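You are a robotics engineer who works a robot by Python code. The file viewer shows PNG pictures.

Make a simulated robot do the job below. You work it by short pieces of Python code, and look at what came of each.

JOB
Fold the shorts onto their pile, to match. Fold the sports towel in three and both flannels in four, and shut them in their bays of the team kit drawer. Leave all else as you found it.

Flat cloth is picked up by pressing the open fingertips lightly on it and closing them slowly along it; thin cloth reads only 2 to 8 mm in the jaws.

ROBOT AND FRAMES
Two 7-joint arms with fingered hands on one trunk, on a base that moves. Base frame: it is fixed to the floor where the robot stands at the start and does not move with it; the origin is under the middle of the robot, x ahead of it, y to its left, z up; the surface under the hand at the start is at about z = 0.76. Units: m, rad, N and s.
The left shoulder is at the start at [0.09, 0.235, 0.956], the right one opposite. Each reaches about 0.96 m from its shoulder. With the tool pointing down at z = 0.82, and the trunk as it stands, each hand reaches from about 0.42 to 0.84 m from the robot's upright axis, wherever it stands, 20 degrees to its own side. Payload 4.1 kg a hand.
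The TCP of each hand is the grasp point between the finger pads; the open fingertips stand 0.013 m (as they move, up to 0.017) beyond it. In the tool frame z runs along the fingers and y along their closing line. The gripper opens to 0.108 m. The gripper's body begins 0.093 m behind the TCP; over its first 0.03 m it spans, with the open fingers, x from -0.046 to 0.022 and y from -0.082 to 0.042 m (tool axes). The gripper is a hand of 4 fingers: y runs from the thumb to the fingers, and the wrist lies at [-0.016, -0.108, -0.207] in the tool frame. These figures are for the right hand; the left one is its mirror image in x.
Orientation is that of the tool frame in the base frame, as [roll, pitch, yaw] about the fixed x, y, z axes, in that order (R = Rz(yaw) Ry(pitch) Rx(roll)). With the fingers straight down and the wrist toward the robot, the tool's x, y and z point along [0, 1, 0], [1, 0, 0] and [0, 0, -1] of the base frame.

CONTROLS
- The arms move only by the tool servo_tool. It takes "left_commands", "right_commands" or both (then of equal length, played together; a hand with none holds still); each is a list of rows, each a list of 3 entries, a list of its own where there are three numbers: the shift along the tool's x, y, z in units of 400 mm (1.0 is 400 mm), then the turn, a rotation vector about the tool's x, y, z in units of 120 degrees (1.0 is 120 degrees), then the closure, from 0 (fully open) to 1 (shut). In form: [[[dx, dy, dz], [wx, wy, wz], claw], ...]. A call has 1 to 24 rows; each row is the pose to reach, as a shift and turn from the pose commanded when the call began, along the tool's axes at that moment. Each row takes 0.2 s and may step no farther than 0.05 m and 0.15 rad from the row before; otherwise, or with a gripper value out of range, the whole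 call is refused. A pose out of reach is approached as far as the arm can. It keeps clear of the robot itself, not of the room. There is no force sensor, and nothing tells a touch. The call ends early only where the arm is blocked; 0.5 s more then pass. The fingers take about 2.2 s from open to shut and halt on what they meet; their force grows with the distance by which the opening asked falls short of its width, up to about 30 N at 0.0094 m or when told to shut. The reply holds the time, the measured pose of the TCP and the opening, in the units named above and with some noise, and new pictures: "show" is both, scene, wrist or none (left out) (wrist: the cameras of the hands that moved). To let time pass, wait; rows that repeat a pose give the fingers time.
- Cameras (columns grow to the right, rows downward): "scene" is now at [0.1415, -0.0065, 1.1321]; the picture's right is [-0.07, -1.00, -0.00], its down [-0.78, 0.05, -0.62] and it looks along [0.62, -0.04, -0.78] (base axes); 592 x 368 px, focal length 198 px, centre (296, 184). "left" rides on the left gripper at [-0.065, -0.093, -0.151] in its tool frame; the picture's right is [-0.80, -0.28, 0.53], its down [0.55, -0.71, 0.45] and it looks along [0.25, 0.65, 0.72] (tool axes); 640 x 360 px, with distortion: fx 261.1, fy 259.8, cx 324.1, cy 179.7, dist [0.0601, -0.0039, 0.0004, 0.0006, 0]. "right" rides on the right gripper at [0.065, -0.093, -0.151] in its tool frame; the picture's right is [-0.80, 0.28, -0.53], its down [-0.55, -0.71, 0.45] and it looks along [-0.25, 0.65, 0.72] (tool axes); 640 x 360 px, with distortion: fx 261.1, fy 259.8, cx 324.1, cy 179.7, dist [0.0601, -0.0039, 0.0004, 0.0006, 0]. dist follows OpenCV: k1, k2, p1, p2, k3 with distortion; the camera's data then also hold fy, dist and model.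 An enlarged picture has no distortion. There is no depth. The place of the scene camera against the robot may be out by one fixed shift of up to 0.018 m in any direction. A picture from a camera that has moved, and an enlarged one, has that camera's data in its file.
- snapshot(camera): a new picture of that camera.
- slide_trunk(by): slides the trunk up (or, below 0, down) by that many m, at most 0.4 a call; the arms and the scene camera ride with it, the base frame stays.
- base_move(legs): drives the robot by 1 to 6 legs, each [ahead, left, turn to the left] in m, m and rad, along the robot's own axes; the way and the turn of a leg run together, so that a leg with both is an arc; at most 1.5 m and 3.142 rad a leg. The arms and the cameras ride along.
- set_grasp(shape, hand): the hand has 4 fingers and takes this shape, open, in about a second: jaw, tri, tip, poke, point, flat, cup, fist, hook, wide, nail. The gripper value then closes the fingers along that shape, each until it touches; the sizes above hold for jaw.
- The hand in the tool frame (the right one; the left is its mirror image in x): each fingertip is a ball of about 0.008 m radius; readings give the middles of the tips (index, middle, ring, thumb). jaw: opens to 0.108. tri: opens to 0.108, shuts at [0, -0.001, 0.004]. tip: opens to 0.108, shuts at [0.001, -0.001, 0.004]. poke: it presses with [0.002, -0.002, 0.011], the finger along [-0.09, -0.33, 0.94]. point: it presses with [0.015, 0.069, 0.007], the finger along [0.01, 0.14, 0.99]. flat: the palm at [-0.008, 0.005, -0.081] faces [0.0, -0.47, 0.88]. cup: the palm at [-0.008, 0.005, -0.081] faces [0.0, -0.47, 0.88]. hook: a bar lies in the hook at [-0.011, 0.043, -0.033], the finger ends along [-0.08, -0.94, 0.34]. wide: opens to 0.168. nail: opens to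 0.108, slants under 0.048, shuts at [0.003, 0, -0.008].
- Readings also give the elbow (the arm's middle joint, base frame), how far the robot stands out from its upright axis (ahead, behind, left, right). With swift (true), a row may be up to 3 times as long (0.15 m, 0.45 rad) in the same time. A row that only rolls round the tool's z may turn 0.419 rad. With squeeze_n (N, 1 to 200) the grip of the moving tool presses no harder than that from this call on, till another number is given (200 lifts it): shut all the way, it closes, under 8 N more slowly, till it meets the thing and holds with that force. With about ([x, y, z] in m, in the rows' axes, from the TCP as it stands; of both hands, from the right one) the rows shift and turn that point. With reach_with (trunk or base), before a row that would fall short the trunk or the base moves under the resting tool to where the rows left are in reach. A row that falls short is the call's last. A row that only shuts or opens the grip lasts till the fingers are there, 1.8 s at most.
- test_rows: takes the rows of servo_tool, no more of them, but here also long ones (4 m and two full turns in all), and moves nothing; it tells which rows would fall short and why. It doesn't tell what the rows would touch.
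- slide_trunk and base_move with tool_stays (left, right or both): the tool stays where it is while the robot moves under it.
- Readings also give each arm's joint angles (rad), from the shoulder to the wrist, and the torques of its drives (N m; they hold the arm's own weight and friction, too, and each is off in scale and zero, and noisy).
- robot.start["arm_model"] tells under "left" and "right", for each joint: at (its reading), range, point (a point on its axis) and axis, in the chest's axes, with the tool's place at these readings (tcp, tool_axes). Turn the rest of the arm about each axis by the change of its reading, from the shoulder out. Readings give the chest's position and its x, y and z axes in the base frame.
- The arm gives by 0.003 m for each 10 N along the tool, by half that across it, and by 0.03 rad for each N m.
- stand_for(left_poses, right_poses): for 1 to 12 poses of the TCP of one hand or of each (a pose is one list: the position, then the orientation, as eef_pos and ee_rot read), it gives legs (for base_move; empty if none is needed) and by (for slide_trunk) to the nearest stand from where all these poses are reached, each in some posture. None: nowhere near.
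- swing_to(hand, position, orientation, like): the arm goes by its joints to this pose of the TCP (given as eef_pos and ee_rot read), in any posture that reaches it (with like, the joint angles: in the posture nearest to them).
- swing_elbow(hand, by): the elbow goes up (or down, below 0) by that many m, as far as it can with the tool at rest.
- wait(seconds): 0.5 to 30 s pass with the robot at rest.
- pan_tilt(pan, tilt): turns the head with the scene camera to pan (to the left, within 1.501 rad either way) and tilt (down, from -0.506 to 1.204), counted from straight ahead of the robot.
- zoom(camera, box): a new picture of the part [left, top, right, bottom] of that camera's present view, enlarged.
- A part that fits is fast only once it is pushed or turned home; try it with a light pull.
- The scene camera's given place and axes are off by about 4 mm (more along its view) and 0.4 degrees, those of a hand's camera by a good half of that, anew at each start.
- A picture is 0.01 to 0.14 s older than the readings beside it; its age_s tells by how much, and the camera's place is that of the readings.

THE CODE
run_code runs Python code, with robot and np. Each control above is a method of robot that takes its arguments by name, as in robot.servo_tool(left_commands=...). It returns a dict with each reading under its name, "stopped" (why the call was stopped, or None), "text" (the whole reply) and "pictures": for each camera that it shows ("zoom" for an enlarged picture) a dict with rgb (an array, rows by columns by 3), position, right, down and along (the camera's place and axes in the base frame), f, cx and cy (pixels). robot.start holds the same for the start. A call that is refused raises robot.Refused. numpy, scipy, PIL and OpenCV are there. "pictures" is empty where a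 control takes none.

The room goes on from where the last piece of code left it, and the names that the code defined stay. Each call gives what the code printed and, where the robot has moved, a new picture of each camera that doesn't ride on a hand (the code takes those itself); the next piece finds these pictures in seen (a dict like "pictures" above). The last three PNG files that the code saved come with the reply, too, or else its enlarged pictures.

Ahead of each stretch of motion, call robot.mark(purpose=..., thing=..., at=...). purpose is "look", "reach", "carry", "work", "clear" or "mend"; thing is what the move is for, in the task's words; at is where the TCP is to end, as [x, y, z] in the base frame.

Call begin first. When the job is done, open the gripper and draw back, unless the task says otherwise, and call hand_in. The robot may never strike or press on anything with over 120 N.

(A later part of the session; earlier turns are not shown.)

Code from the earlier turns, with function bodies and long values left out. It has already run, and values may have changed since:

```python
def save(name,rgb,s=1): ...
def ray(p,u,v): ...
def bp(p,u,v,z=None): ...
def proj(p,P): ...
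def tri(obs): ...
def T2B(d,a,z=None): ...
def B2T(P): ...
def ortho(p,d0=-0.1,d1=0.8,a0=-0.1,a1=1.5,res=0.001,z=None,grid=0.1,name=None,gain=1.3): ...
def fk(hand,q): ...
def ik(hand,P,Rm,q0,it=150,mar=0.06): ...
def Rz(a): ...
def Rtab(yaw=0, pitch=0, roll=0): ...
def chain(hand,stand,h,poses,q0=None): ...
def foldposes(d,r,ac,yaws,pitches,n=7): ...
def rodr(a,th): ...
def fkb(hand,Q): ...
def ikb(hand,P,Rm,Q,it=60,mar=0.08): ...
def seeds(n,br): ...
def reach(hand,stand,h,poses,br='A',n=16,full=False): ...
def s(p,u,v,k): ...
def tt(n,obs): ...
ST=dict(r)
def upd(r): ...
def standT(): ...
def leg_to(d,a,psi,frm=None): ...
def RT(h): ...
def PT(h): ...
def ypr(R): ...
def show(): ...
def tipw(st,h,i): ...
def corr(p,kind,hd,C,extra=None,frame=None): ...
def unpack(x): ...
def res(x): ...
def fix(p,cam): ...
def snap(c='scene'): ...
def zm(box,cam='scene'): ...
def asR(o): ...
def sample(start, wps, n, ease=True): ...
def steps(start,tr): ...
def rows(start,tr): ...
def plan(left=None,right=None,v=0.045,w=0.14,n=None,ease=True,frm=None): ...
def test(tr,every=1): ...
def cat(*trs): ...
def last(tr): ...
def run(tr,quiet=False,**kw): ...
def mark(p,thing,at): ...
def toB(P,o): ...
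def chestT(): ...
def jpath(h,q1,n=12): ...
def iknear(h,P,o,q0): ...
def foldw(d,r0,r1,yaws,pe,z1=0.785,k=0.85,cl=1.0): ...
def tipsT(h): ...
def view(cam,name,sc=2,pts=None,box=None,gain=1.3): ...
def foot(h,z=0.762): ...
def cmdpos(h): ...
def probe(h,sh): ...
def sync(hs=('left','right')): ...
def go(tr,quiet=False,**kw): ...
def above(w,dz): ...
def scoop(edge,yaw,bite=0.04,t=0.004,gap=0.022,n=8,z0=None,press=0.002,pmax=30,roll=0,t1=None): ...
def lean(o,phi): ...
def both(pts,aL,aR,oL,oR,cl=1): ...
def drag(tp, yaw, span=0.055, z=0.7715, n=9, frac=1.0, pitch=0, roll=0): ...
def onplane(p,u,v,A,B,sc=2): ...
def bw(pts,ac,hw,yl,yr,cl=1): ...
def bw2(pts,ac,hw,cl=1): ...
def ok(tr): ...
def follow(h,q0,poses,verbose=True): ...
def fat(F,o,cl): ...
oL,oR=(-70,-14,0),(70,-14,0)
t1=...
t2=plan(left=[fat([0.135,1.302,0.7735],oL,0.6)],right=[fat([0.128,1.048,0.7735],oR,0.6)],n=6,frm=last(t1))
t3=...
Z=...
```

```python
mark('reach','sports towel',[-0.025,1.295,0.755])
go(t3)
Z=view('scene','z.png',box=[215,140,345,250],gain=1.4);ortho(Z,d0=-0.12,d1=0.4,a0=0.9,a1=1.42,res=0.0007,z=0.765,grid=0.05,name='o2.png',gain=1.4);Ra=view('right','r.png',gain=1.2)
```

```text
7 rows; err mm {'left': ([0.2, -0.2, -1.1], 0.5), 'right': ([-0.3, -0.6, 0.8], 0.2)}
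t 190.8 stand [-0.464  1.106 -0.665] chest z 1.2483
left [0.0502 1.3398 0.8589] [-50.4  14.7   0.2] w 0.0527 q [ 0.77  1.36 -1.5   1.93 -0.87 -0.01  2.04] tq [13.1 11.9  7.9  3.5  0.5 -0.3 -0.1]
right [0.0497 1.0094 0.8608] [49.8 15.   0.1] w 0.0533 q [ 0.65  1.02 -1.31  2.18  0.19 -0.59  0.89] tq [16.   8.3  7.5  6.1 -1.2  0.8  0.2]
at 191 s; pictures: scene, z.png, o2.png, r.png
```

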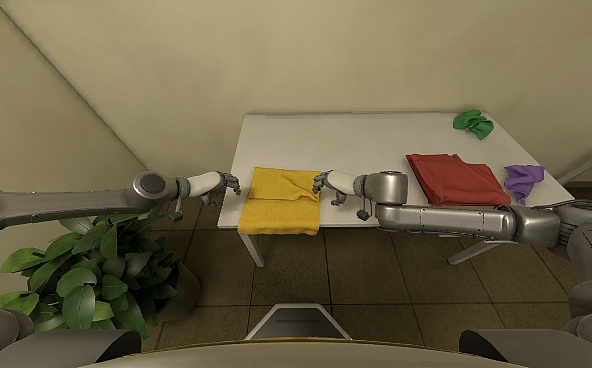

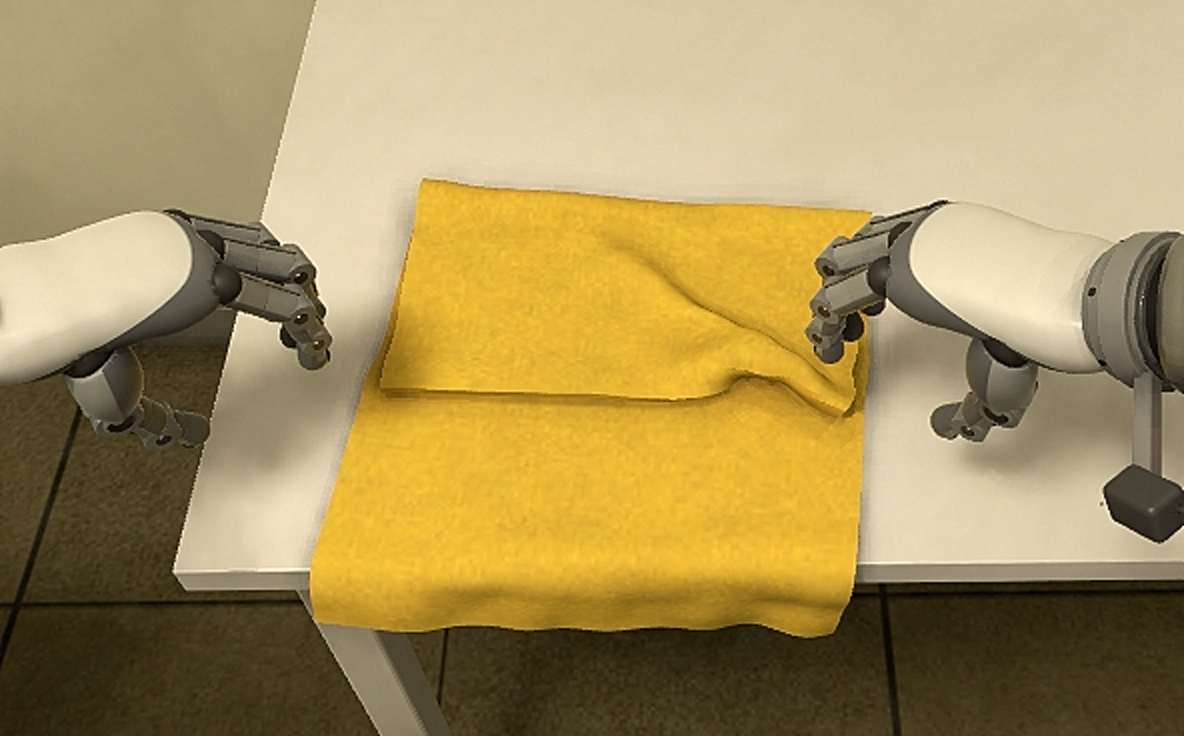

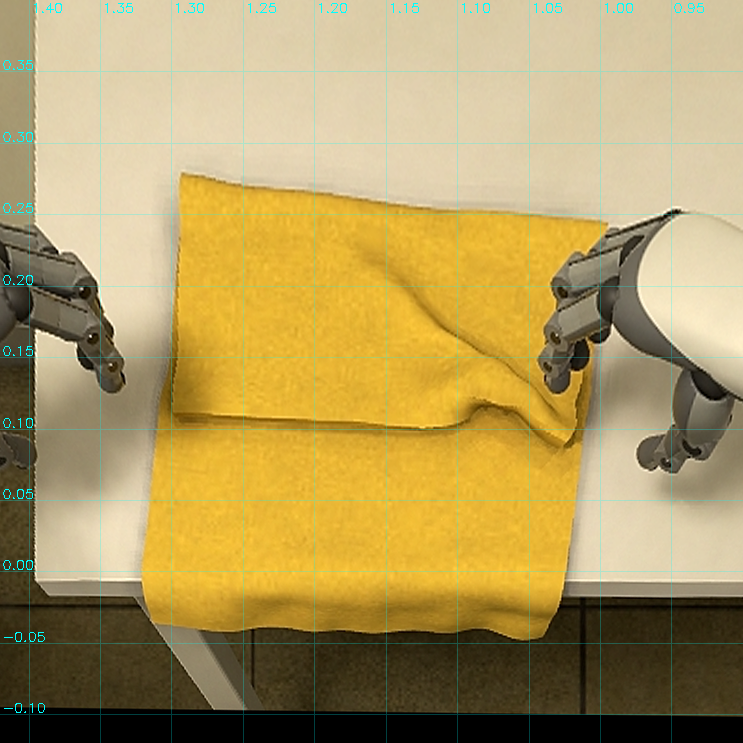

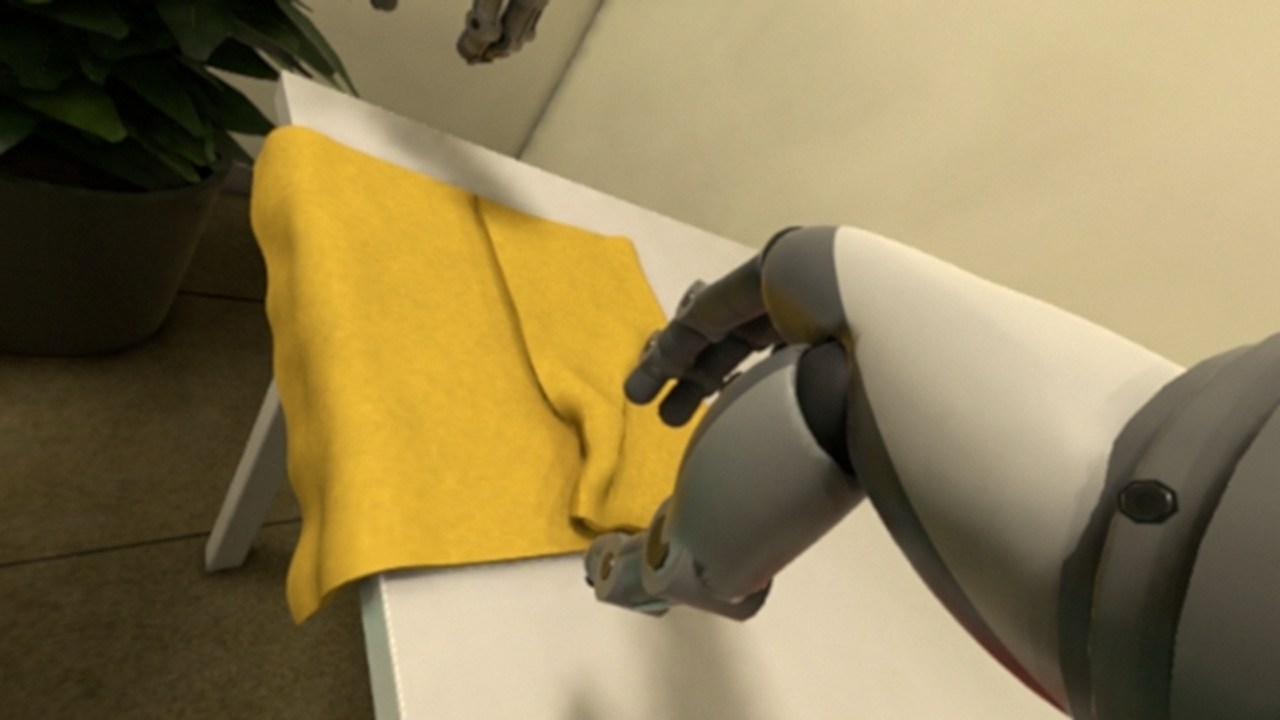

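```python
tt('near right corner',[s(Z,833,638,2),s(Ra,300,623,2)])
La=view('left','l.png',gain=1.2)
print([np.round(B2T(bp(Ra,u/2,v/2,0.756)),3) for u,v in [(383,576),(397,700),(283,72)]])
```

```text
near right corner [-0.0156  1.0343  0.6927] [[np.float64(-1.0), np.float64(-2.3)], [np.float64(-3.7), np.float64(2.7)]]
[array([-0.   ,  1.026,  0.756]), array([-0.002,  0.983,  0.756]), array([-1.000e-03,  1.396e+00,  7.560e-01])]
at 191 s; pictures: l.png
```

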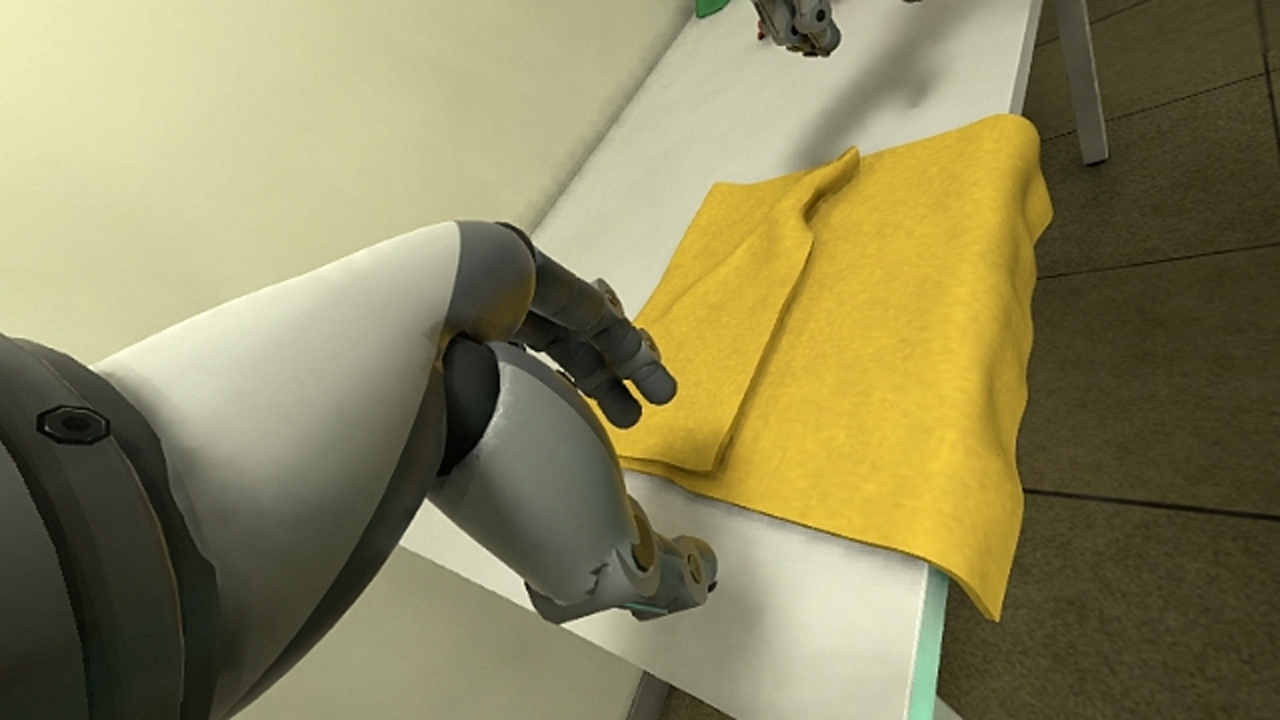

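```python
tt('near left corner',[s(Z,313,620,2),s(La,998,622,2)])
def tat(T,o,cl):
    R=asR(o);s_=(0.108*(1-cl)+0.016)/2
    return (np.array(T,float)-R@np.array([0,-s_,0.003]),R,cl)
def hook(a,yaw,pts): return [tat([d,a,z],(yaw,p,0),c) for d,z,c,p in pts]
for yl,yr in ((-25,25),(-25,35),(-35,45)):
    HL=hook(1.294,yl,[(-0.06,0.700,0.15,62),(-0.006,0.698,0.15,62),(-0.012,0.718,0.25,62),(-0.022,0.735,0.45,60),(-0.029,0.749,0.65,56),(-0.029,0.752,1.0,54)])
    HR=hook(1.056,yr,[(-0.06,0.674,0.03,65),(-0.002,0.674,0.03,65),(-0.006,0.70,0.15,65),(-0.03,0.726,0.42,62),(-0.051,0.748,0.65,56),(-0.052,0.752,1.0,54)])
    a1=plan(left=[([-0.03,1.33,0.81],(yl,40,0),0.25),HL[0]],right=[([-0.03,1.02,0.80],(yr,42,0),0.2),HR[0]],v=0.04)
    a2=plan(left=[HL[1]],right=[HR[1]],n=4,frm=last(a1))
    a3=plan(left=[w+(t,) for w,t in zip(HL[2:5],(1,2,3))],right=[w+(t,) for w,t in zip(HR[2:5],(1,2,3))],n=9,frm=last(a2),ease=False)
    a4=plan(left=[HL[5]],right=[HR[5]],n=6,frm=last(a3),ease=False)
    a5=plan(left=[([0.02,1.29,0.835],(yl,40,0),1),([0.105,1.284,0.885],(yl,15,0),1),([0.19,1.276,0.845],(yl,-8,0),1),([0.24,1.272,0.795],(yl,-20,0),1)],right=[([-0.005,1.05,0.835],(yr,40,0),1),([0.078,1.04,0.89],(yr,15,0),1),([0.165,1.03,0.845],(yr,-8,0),1),([0.215,1.024,0.795],(yr,-20,0),1)],v=0.03,frm=last(a4))
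    print(yl,yr,ok(cat(a1,a2,a3,a4)),ok(cat(a1,a2,a3,a4,a5)))
```

```text
near left corner [-0.0185  1.3255  0.7298] [[np.float64(0.3), np.float64(-0.7)], [np.float64(1.3), np.float64(0.8)]]
-25 25 True True
-25 35 True True
-35 45 True True
at 191 s; pictures: scene
```

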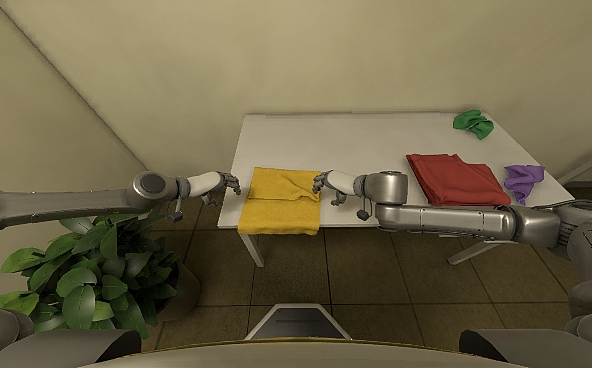

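```python
yl,yr=-20,25
HL=hook(1.300,yl,[(-0.06,0.707,0.2,62),(-0.008,0.706,0.2,62),(-0.013,0.720,0.3,62),(-0.017,0.735,0.47,60),(-0.021,0.749,0.65,56),(-0.021,0.753,1.0,54)])
HR=hook(1.056,yr,[(-0.06,0.674,0.03,65),(-0.002,0.674,0.03,65),(-0.006,0.70,0.15,65),(-0.028,0.726,0.42,62),(-0.047,0.748,0.65,56),(-0.048,0.752,1.0,54)])
a1=plan(left=[([-0.03,1.33,0.81],(yl-10,40,0),0.3),HL[0]],right=[([-0.03,1.02,0.80],(yr+8,42,0),0.2),HR[0]],v=0.04)
a2=plan(left=[HL[1]],right=[HR[1]],n=4,frm=last(a1))
a3=plan(left=[w+(t,) for w,t in zip(HL[2:5],(1,2,3))],right=[w+(t,) for w,t in zip(HR[2:5],(1,2,3))],n=9,frm=last(a2),ease=False)
go(cat(a1,a2));print(np.round(tipsT('left'),3),np.round(tipsT('right'),3))
La=view('left','l.png',gain=1.2);Ra=view('right','r.png',gain=1.2);Z=view('scene','z.png',box=[205,190,350,280],gain=1.4)
```

```text
13 rows; err mm {'left': ([-1.1, -0.8, 0.8], 0.3), 'right': ([-0.2, -0.9, -0.1], 0.1)}
t 195.6 stand [-0.464  1.106 -0.665] chest z 1.2454
left [0.011  1.2919 0.7534] [-20.4  61.9   0.2] w 0.0884 q [-0.39 -0.   -0.12  1.55 -0.6   0.64  0.52] tq [ 0.8 -0.7 -0.4  8.9 -0.1  1.1  0. ]
right [0.0184 1.0648 0.7299] [25.  65.1  0. ] w 0.1031 q [-0.24  0.15 -0.67  1.54  0.31  0.54 -0.32] tq [ 3.2 -3.6  0.8  9.2 -1.   1.2  0.2]
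[[ 0.034  1.273  0.796]
 [ 0.04   1.291  0.797]
 [ 0.044  1.309  0.798]
 [-0.007  1.305  0.708]] [[ 0.041  1.085  0.782]
 [ 0.049  1.068  0.783]
 [ 0.054  1.051  0.783]
 [-0.     1.048  0.675]]
at 196 s; pictures: scene, l.png, r.png, z.png
```

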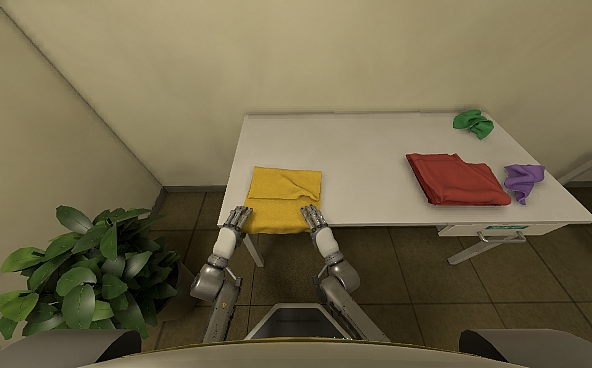

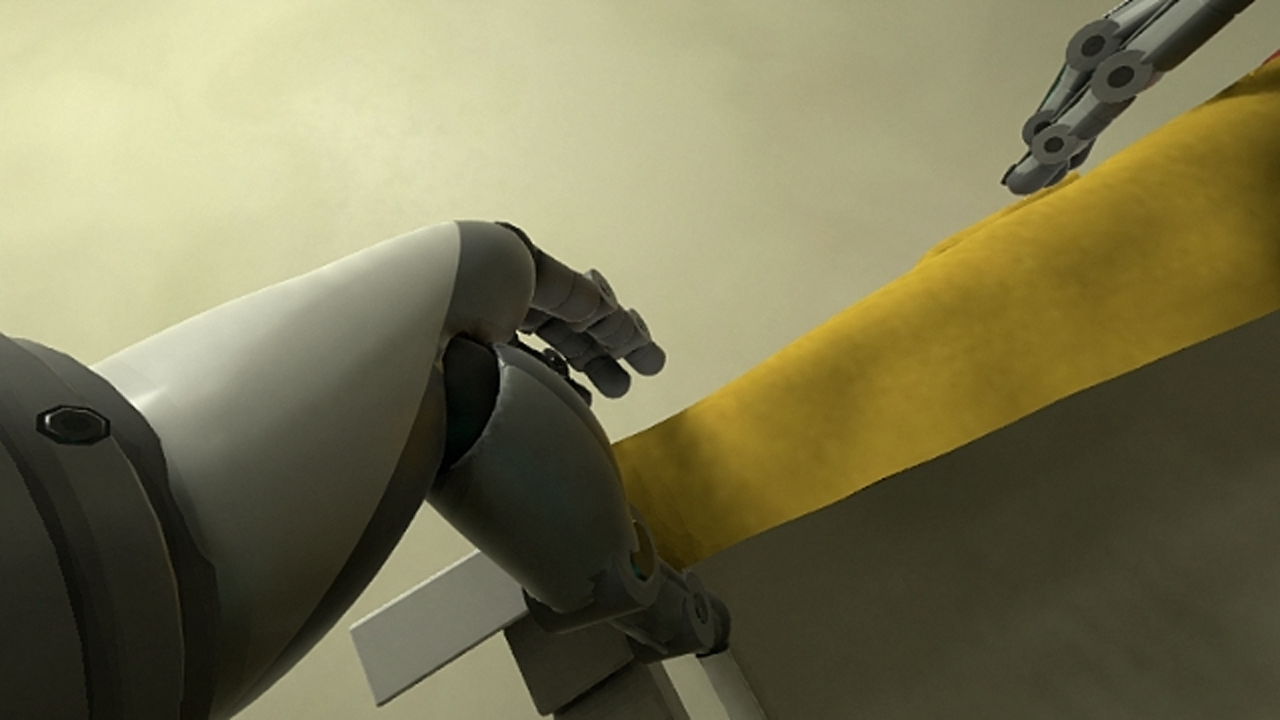

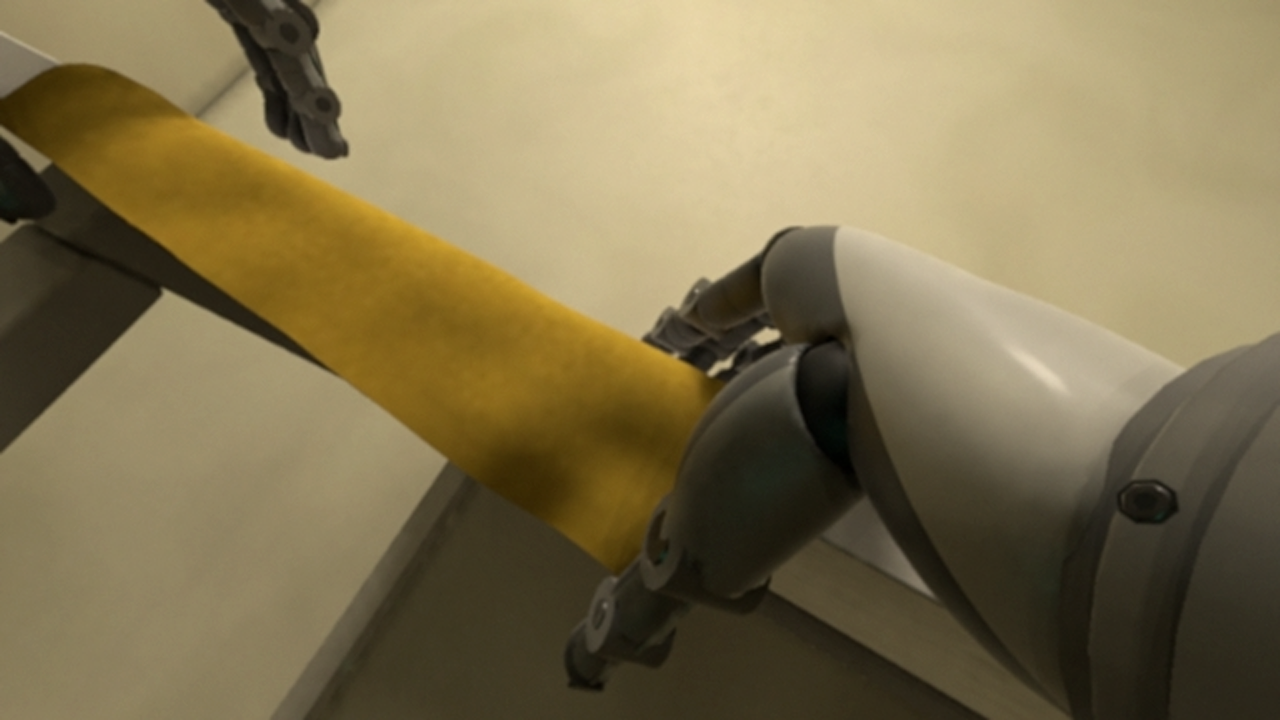

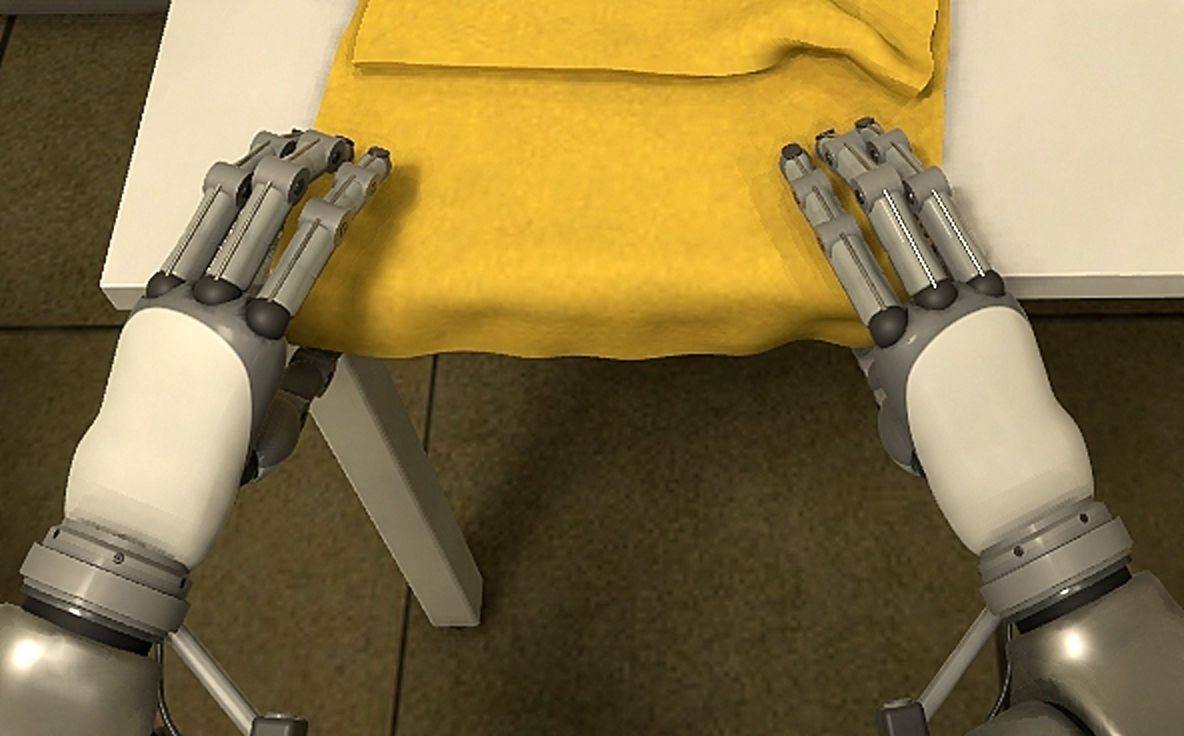

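```python
go(a3);print(np.round(tipsT('left'),3),np.round(tipsT('right'),3))
La=view('left','l.png',gain=1.2);Ra=view('right','r.png',gain=1.2);Z=view('scene','z.png',box=[205,190,350,280],gain=1.4)
```

```text
9 rows; err mm {'left': ([0.7, -0.6, 0.9], 0.2), 'right': ([0.1, -0.4, 0.3], 0.2)}
t 198.6 stand [-0.464  1.106 -0.665] chest z 1.2454
left [-0.0085  1.2951  0.7739] [-19.7  55.8  -0.2] w 0.0356 q [-0.47  0.07 -0.18  1.72 -0.67  0.45  0.65] tq [-0.8  1.3 -0.2  9.2 -0.3  1.1  0.1]
right [-0.0355  1.0609  0.7723] [25.4 56.  -0.4] w 0.0378 q [-0.46  0.14 -0.63  1.9   0.22  0.19 -0.35] tq [-1.  -2.9 -0.4 10.  -0.9  1.2  0.2]
[[ 0.006  1.28   0.794]
 [ 0.012  1.298  0.793]
 [ 0.015  1.316  0.795]
 [-0.019  1.301  0.75 ]] [[-0.022  1.077  0.792]
 [-0.015  1.059  0.791]
 [-0.01   1.042  0.795]
 [-0.045  1.054  0.748]]
at 199 s; pictures: scene, l.png, r.png, z.png
```

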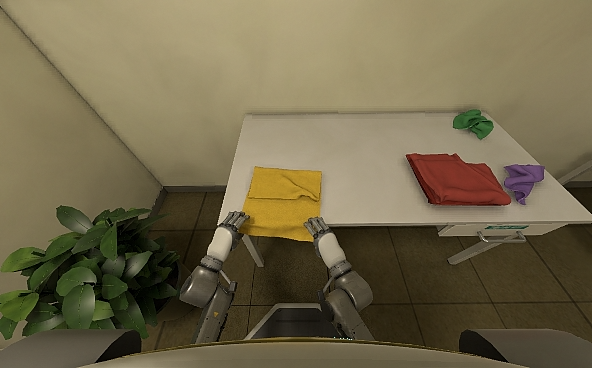

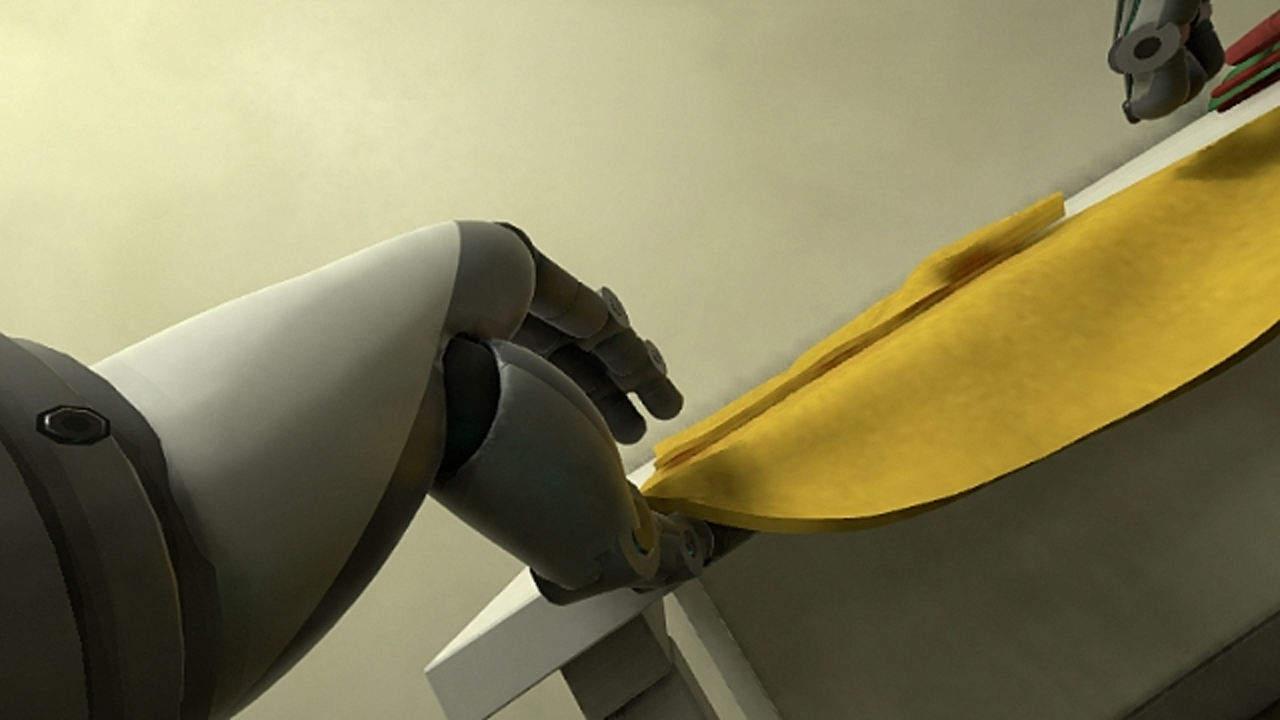

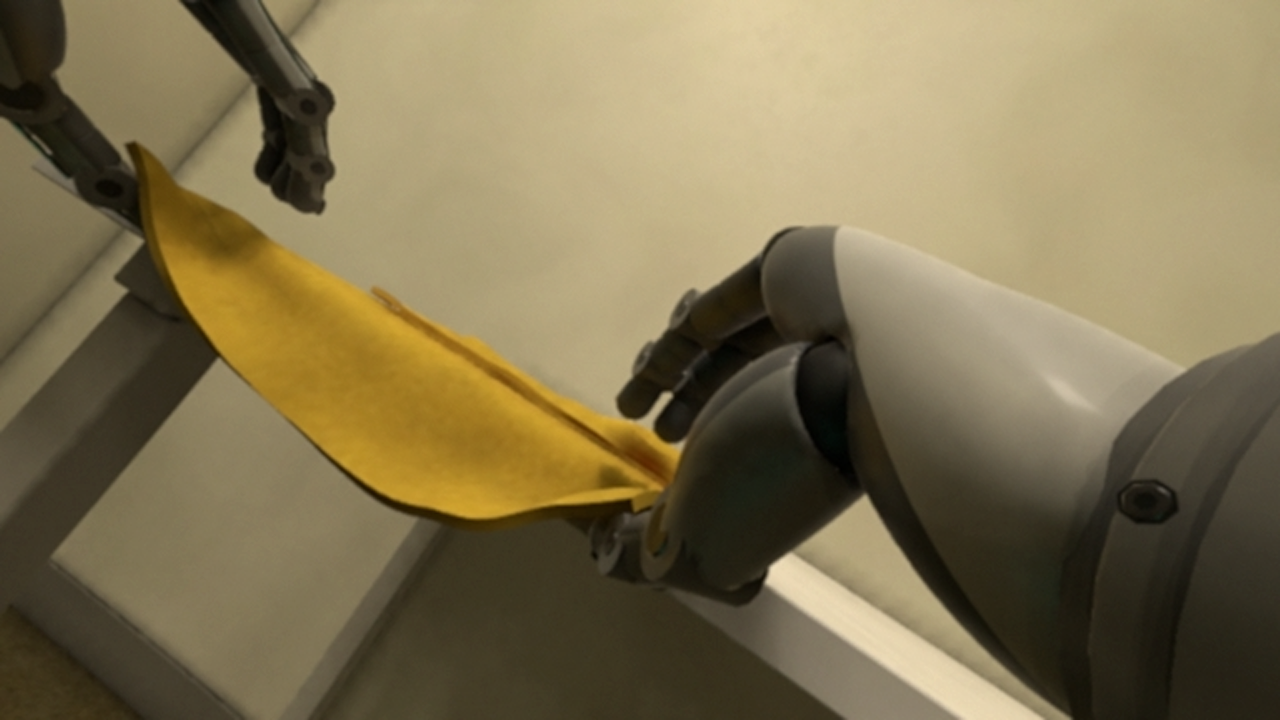

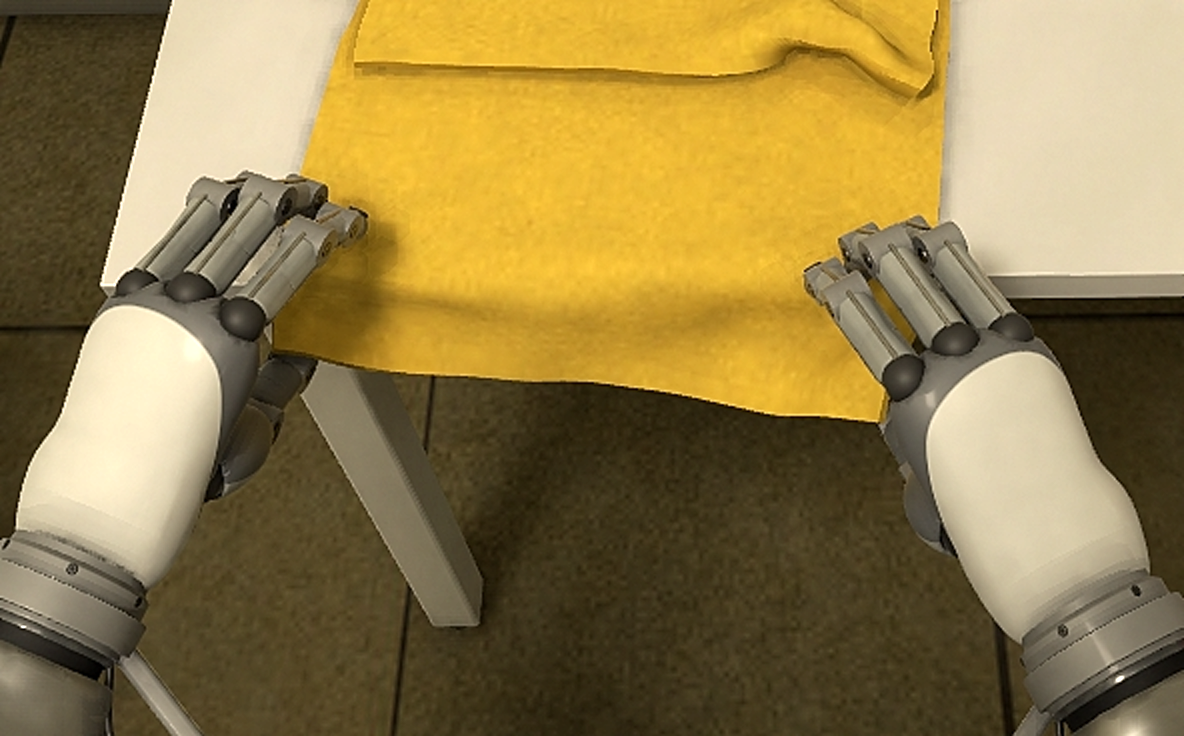

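```python
print([np.round(B2T(bp(Z,u/2,v/2,0.765)),3) for u,v in [(272,352),(880,422)]])
a4=plan(left=[tat([-0.021,1.299,0.753],(yl,54,0),1.0)],right=[tat([-0.046,1.060,0.752],(yr,54,0),1.0)],n=5,ease=False);a4=cat(a4,{h:[a4[h][-1]]*2 for h in a4})
go(a4,squeeze_n=12);print(ST['left_fingertips'],ST['right_fingertips'])
mark('work','sports towel',[0.24,1.272,0.795])
a5=plan(left=[([0.02,1.293,0.835],(yl,40,0),1),([0.105,1.284,0.882],(yl,15,0),1),([0.185,1.277,0.845],(yl,-8,0),1),([0.232,1.273,0.802],(yl,-20,0),1)],right=[([-0.005,1.056,0.835],(yr,40,0),1),([0.08,1.046,0.884],(yr,15,0),1),([0.16,1.038,0.846],(yr,-8,0),1),([0.207,1.033,0.802],(yr,-20,0),1)],v=0.027)
go(a5)
Z=view('scene','z.png',box=[215,140,345,250],gain=1.4);ortho(Z,d0=-0.05,d1=0.4,a0=0.9,a1=1.42,res=0.0007,z=0.765,grid=0.05,name='o2.png',gain=1.4);La=view('left','l.png',gain=1.2);Ra=view('right','r.png',gain=1.2)
```

```text
[array([-0.039,  1.314,  0.765]), array([-0.074,  1.053,  0.765])]
7 rows; err mm {'left': ([-0.7, -1.6, 3.3], 0.5), 'right': ([-0.1, 0.2, 0.1], 0.3)}
t 201.2 stand [-0.464  1.106 -0.665] chest z 1.2457
left [-0.0196  1.2967  0.7645] [-20.5  54.2   0.8] w 0.0 q [-0.49  0.08 -0.19  1.72 -0.68  0.44  0.65] tq [-3.8  1.   0.6  5.2 -0.2 -0.4  0. ]
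right [-0.044   1.0611  0.7603] [24.8 54.3 -0. ] w 0.0 q [-0.47  0.13 -0.63  1.88  0.22  0.18 -0.35] tq [-1.4 -3.6 -0.5 10.3 -0.9  1.1  0.2]
[[-0.0094, 0.0026, 0.0053], [0.0089, 0.0092, 0.0035], [0.0283, 0.0038, 0.0005], [-0.0007, -0.0099, 0.0038]] [[0.0081, 0.0029, 0.0048], [-0.01, 0.0054, 0.0061], [-0.0284, 0.001, 0.001], [-0.0003, -0.0126, 0.0039]]
19 rows; err mm {'left': ([1.7, 0.8, -0.2], 0.1), 'right': ([2.5, -0.7, -1.9], 0.3)}
t 206.3 stand [-0.464  1.106 -0.665] chest z 1.2461
left [0.2337 1.2738 0.8018] [-20.2 -20.   -0.1] w 0.0 q [ 0.89  0.62 -1.02  1.42  0.92 -1.23  0.57] tq [22.1  7.1  8.8  3.8 -1.   0.6 -0.1]
right [0.2095 1.0323 0.8001] [ 25.1 -19.8  -0.1] w 0.0 q [ 0.74  0.22 -0.64  1.37  0.53 -1.5   0.33] tq [24.2  2.   5.4  8.1 -1.1  0.4  0.1]
at 206 s; pictures: scene, o2.png, l.png, r.png
```

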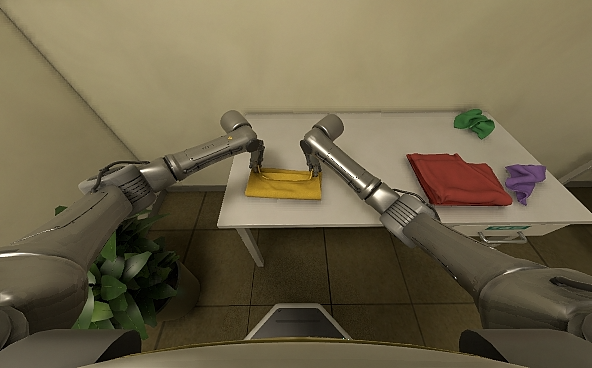

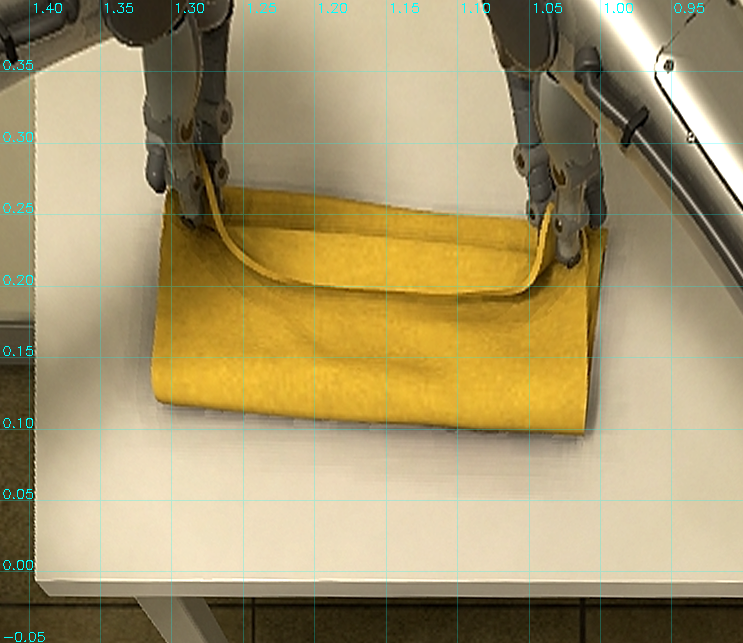

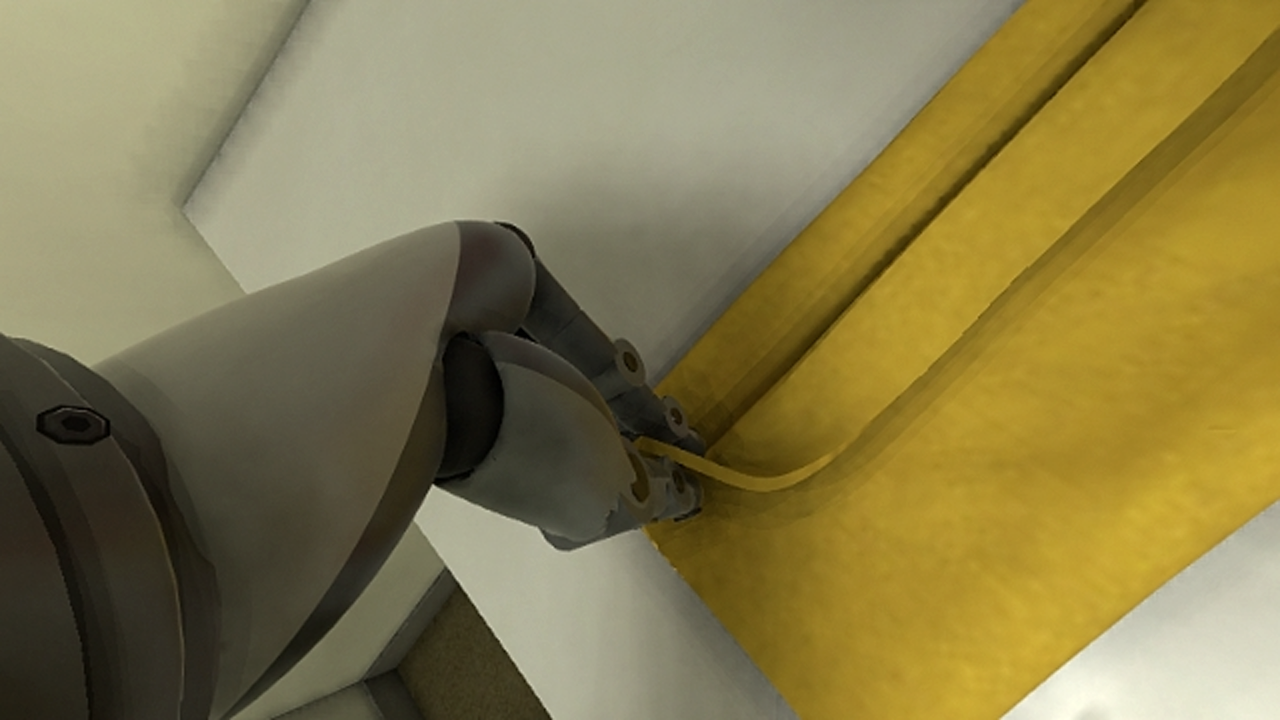

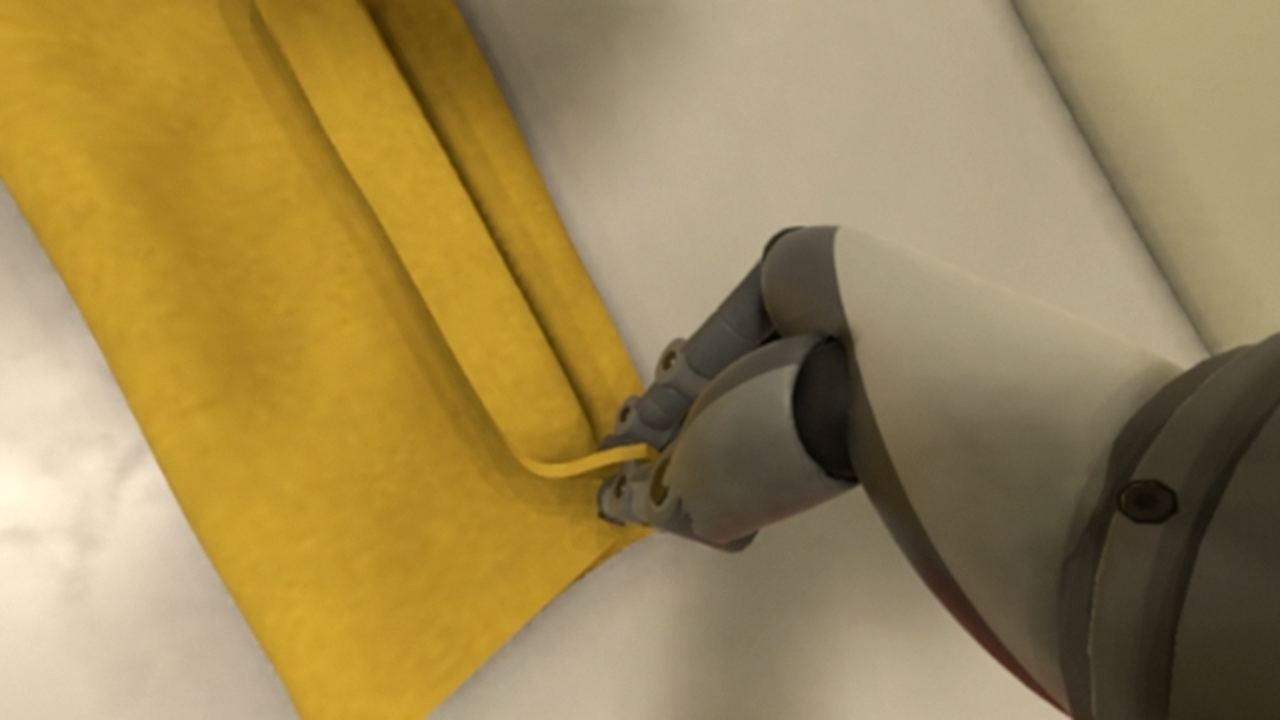

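```python
t1=plan(left=[([0.236,1.272,0.796],(yl,-33,0),1)],right=[([0.210,1.034,0.796],(yr,-33,0),1)],n=3)
t2=plan(left=[([0.252,1.267,0.794],(yl,-25,0),0.74)],right=[([0.226,1.040,0.794],(yr,-25,0),0.74)],n=5,frm=last(t1),ease=False)
t3=plan(left=[([0.28,1.262,0.798],(yl,-10,0),0.7),([0.295,1.27,0.835],(yl-5,0,0),0.65),([0.27,1.32,0.88],(-45,5,0),0.6)],right=[([0.254,1.042,0.798],(yr,-10,0),0.7),([0.268,1.035,0.835],(yr+5,0,0),0.65),([0.25,0.98,0.88],(45,5,0),0.6)],v=0.025,frm=last(t2))
mark('clear','sports towel',[0.27,1.32,0.88])
if ok(cat(t1,t2,t3)):
    go(cat(t1,t2,t3))
    Z=view('scene','z.png',box=[225,140,345,220],gain=1.4);ortho(Z,d0=-0.05,d1=0.4,a0=0.9,a1=1.42,res=0.0007,z=0.775,grid=0.05,name='o2.png',gain=1.4);La=view('left','l.png',gain=1.2)
```

```text
19 rows; err mm {'left': ([-0.4, 1.1, -0.9], 0.4), 'right': ([0.1, -0.3, -0.9], 0.2)}
t 210.5 stand [-0.464  1.106 -0.665] chest z 1.2465
left [0.2696 1.3211 0.8791] [-45.1   5.1  -0.3] w 0.0429 q [ 0.84  0.89 -0.95  1.58  1.21 -0.77 -0.01] tq [21.4  9.8 10.1  3.4 -0.6  0.9  0.1]
right [0.2501 0.9797 0.8791] [44.8  5.2 -0. ] w 0.0422 q [ 0.65  0.47 -0.52  1.62  0.81 -1.18 -0.08] tq [24.4  4.9  6.8  7.5 -0.8  0.8  0.2]
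at 211 s; pictures: scene, z.png, o2.png, l.png
```

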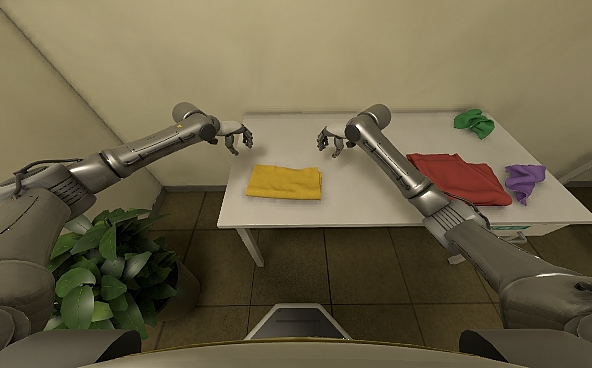

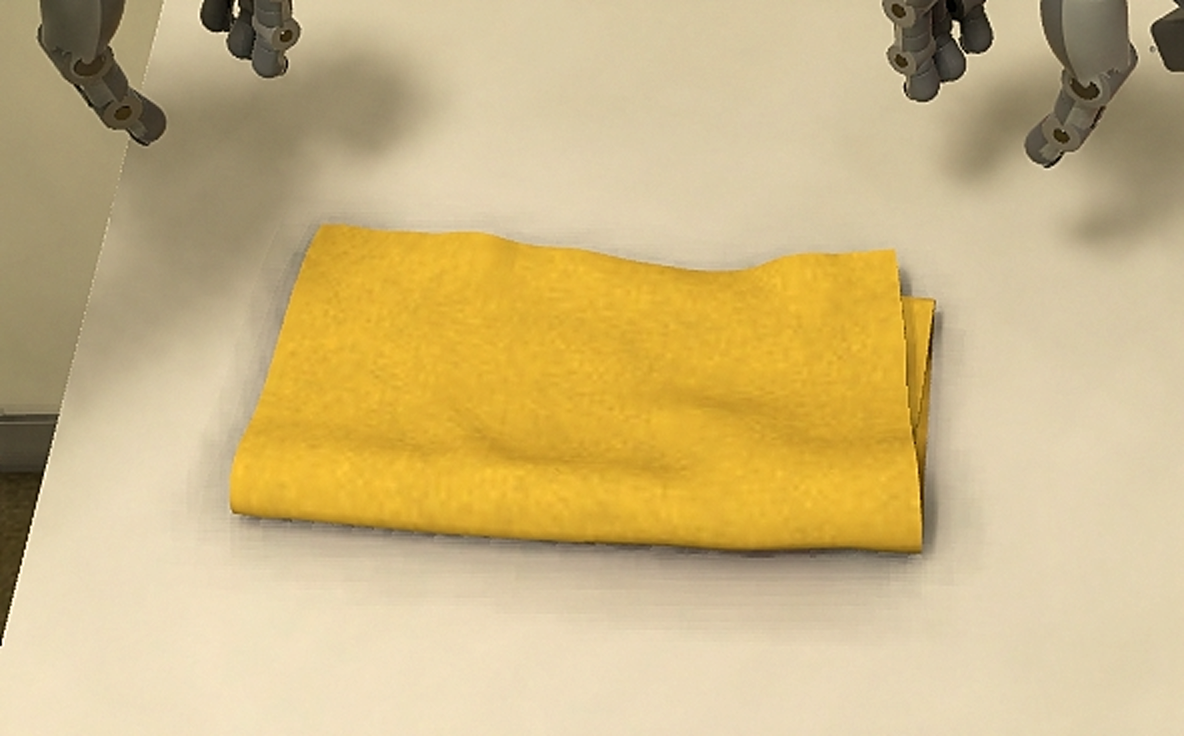

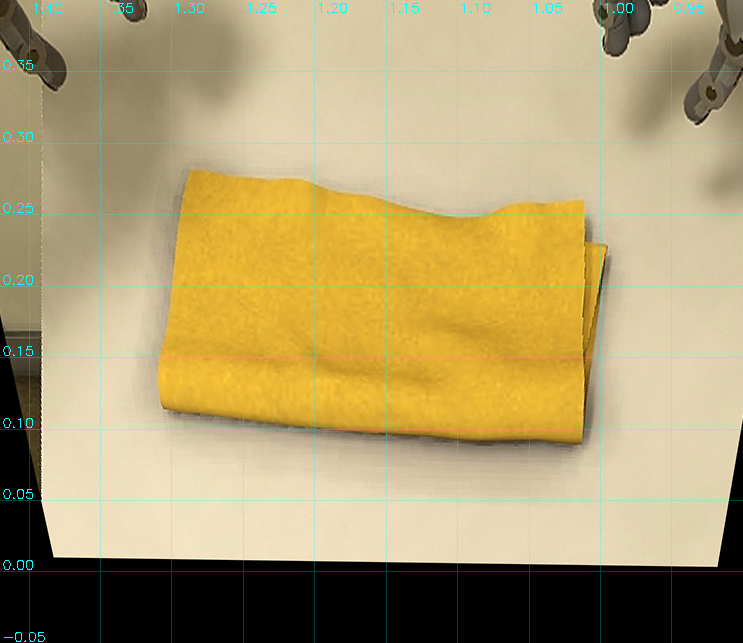

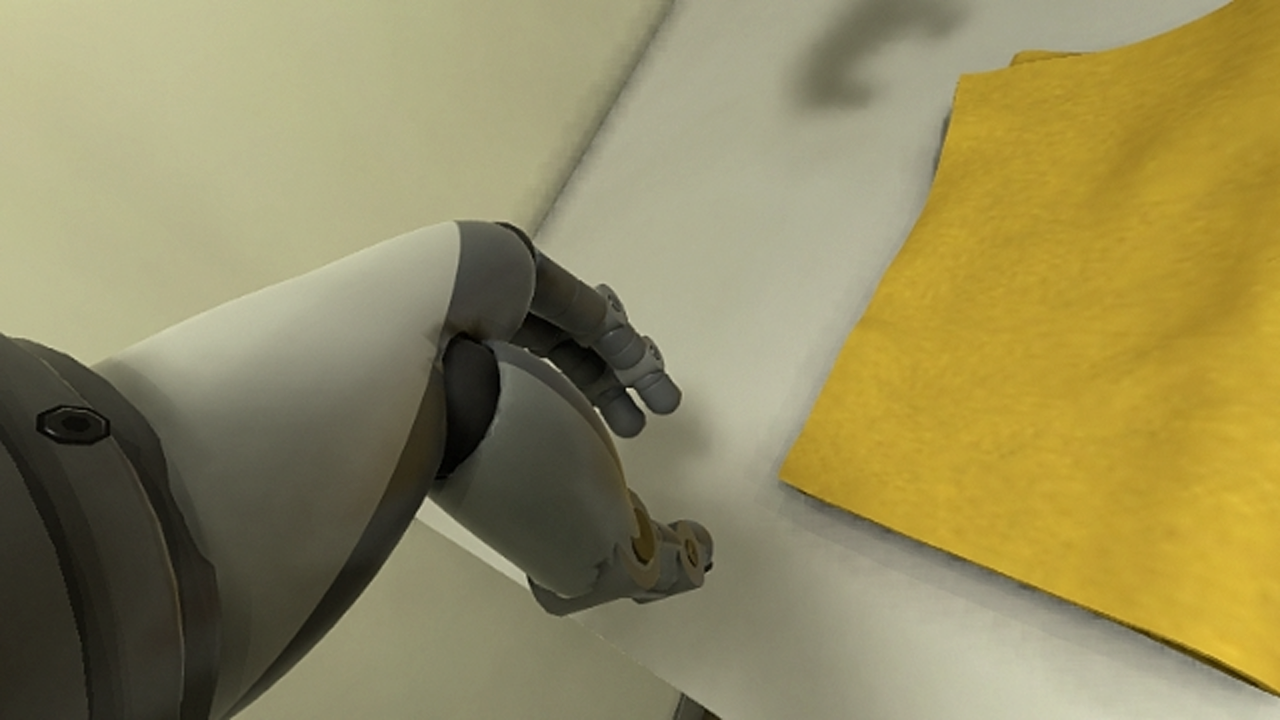

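```python
mark('reach','green flannel',[0.45,0.18,0.80])
r=upd(robot.base_move(legs=[leg_to(-0.275,0.45,0)]));sync();show()
S=snap();u=proj(S,T2B(0.53,0.17,0.79));print(u)
Zg=view('scene','z.png',box=[u[0]-45,u[1]-30,u[0]+45,u[1]+30],gain=1.6)
u=proj(S,T2B(0.17,0.16,0.78));Zp=view('scene','z2.png',box=[u[0]-60,u[1]-42,u[0]+60,u[1]+42],gain=1.6)
```

```text
t 214.7 stand [-0.271  0.451  0.08 ] chest z 1.2458
left [0.4625 0.6713 0.8788] [-44.3   5.3  -0. ] w 0.0432 q [ 0.84  0.89 -0.95  1.58  1.2  -0.77 -0.01] tq [21.1 10.1 10.3  3.5 -0.8  0.9 -0. ]
right [0.4448 0.3296 0.8787] [45.6  5.1 -0.1] w 0.0422 q [ 0.66  0.47 -0.52  1.62  0.81 -1.18 -0.08] tq [23.   5.5  6.6  8.  -0.8  0.9  0.2]
[359.2796437  152.24181077]
at 215 s; pictures: scene, z.png, z2.png
```

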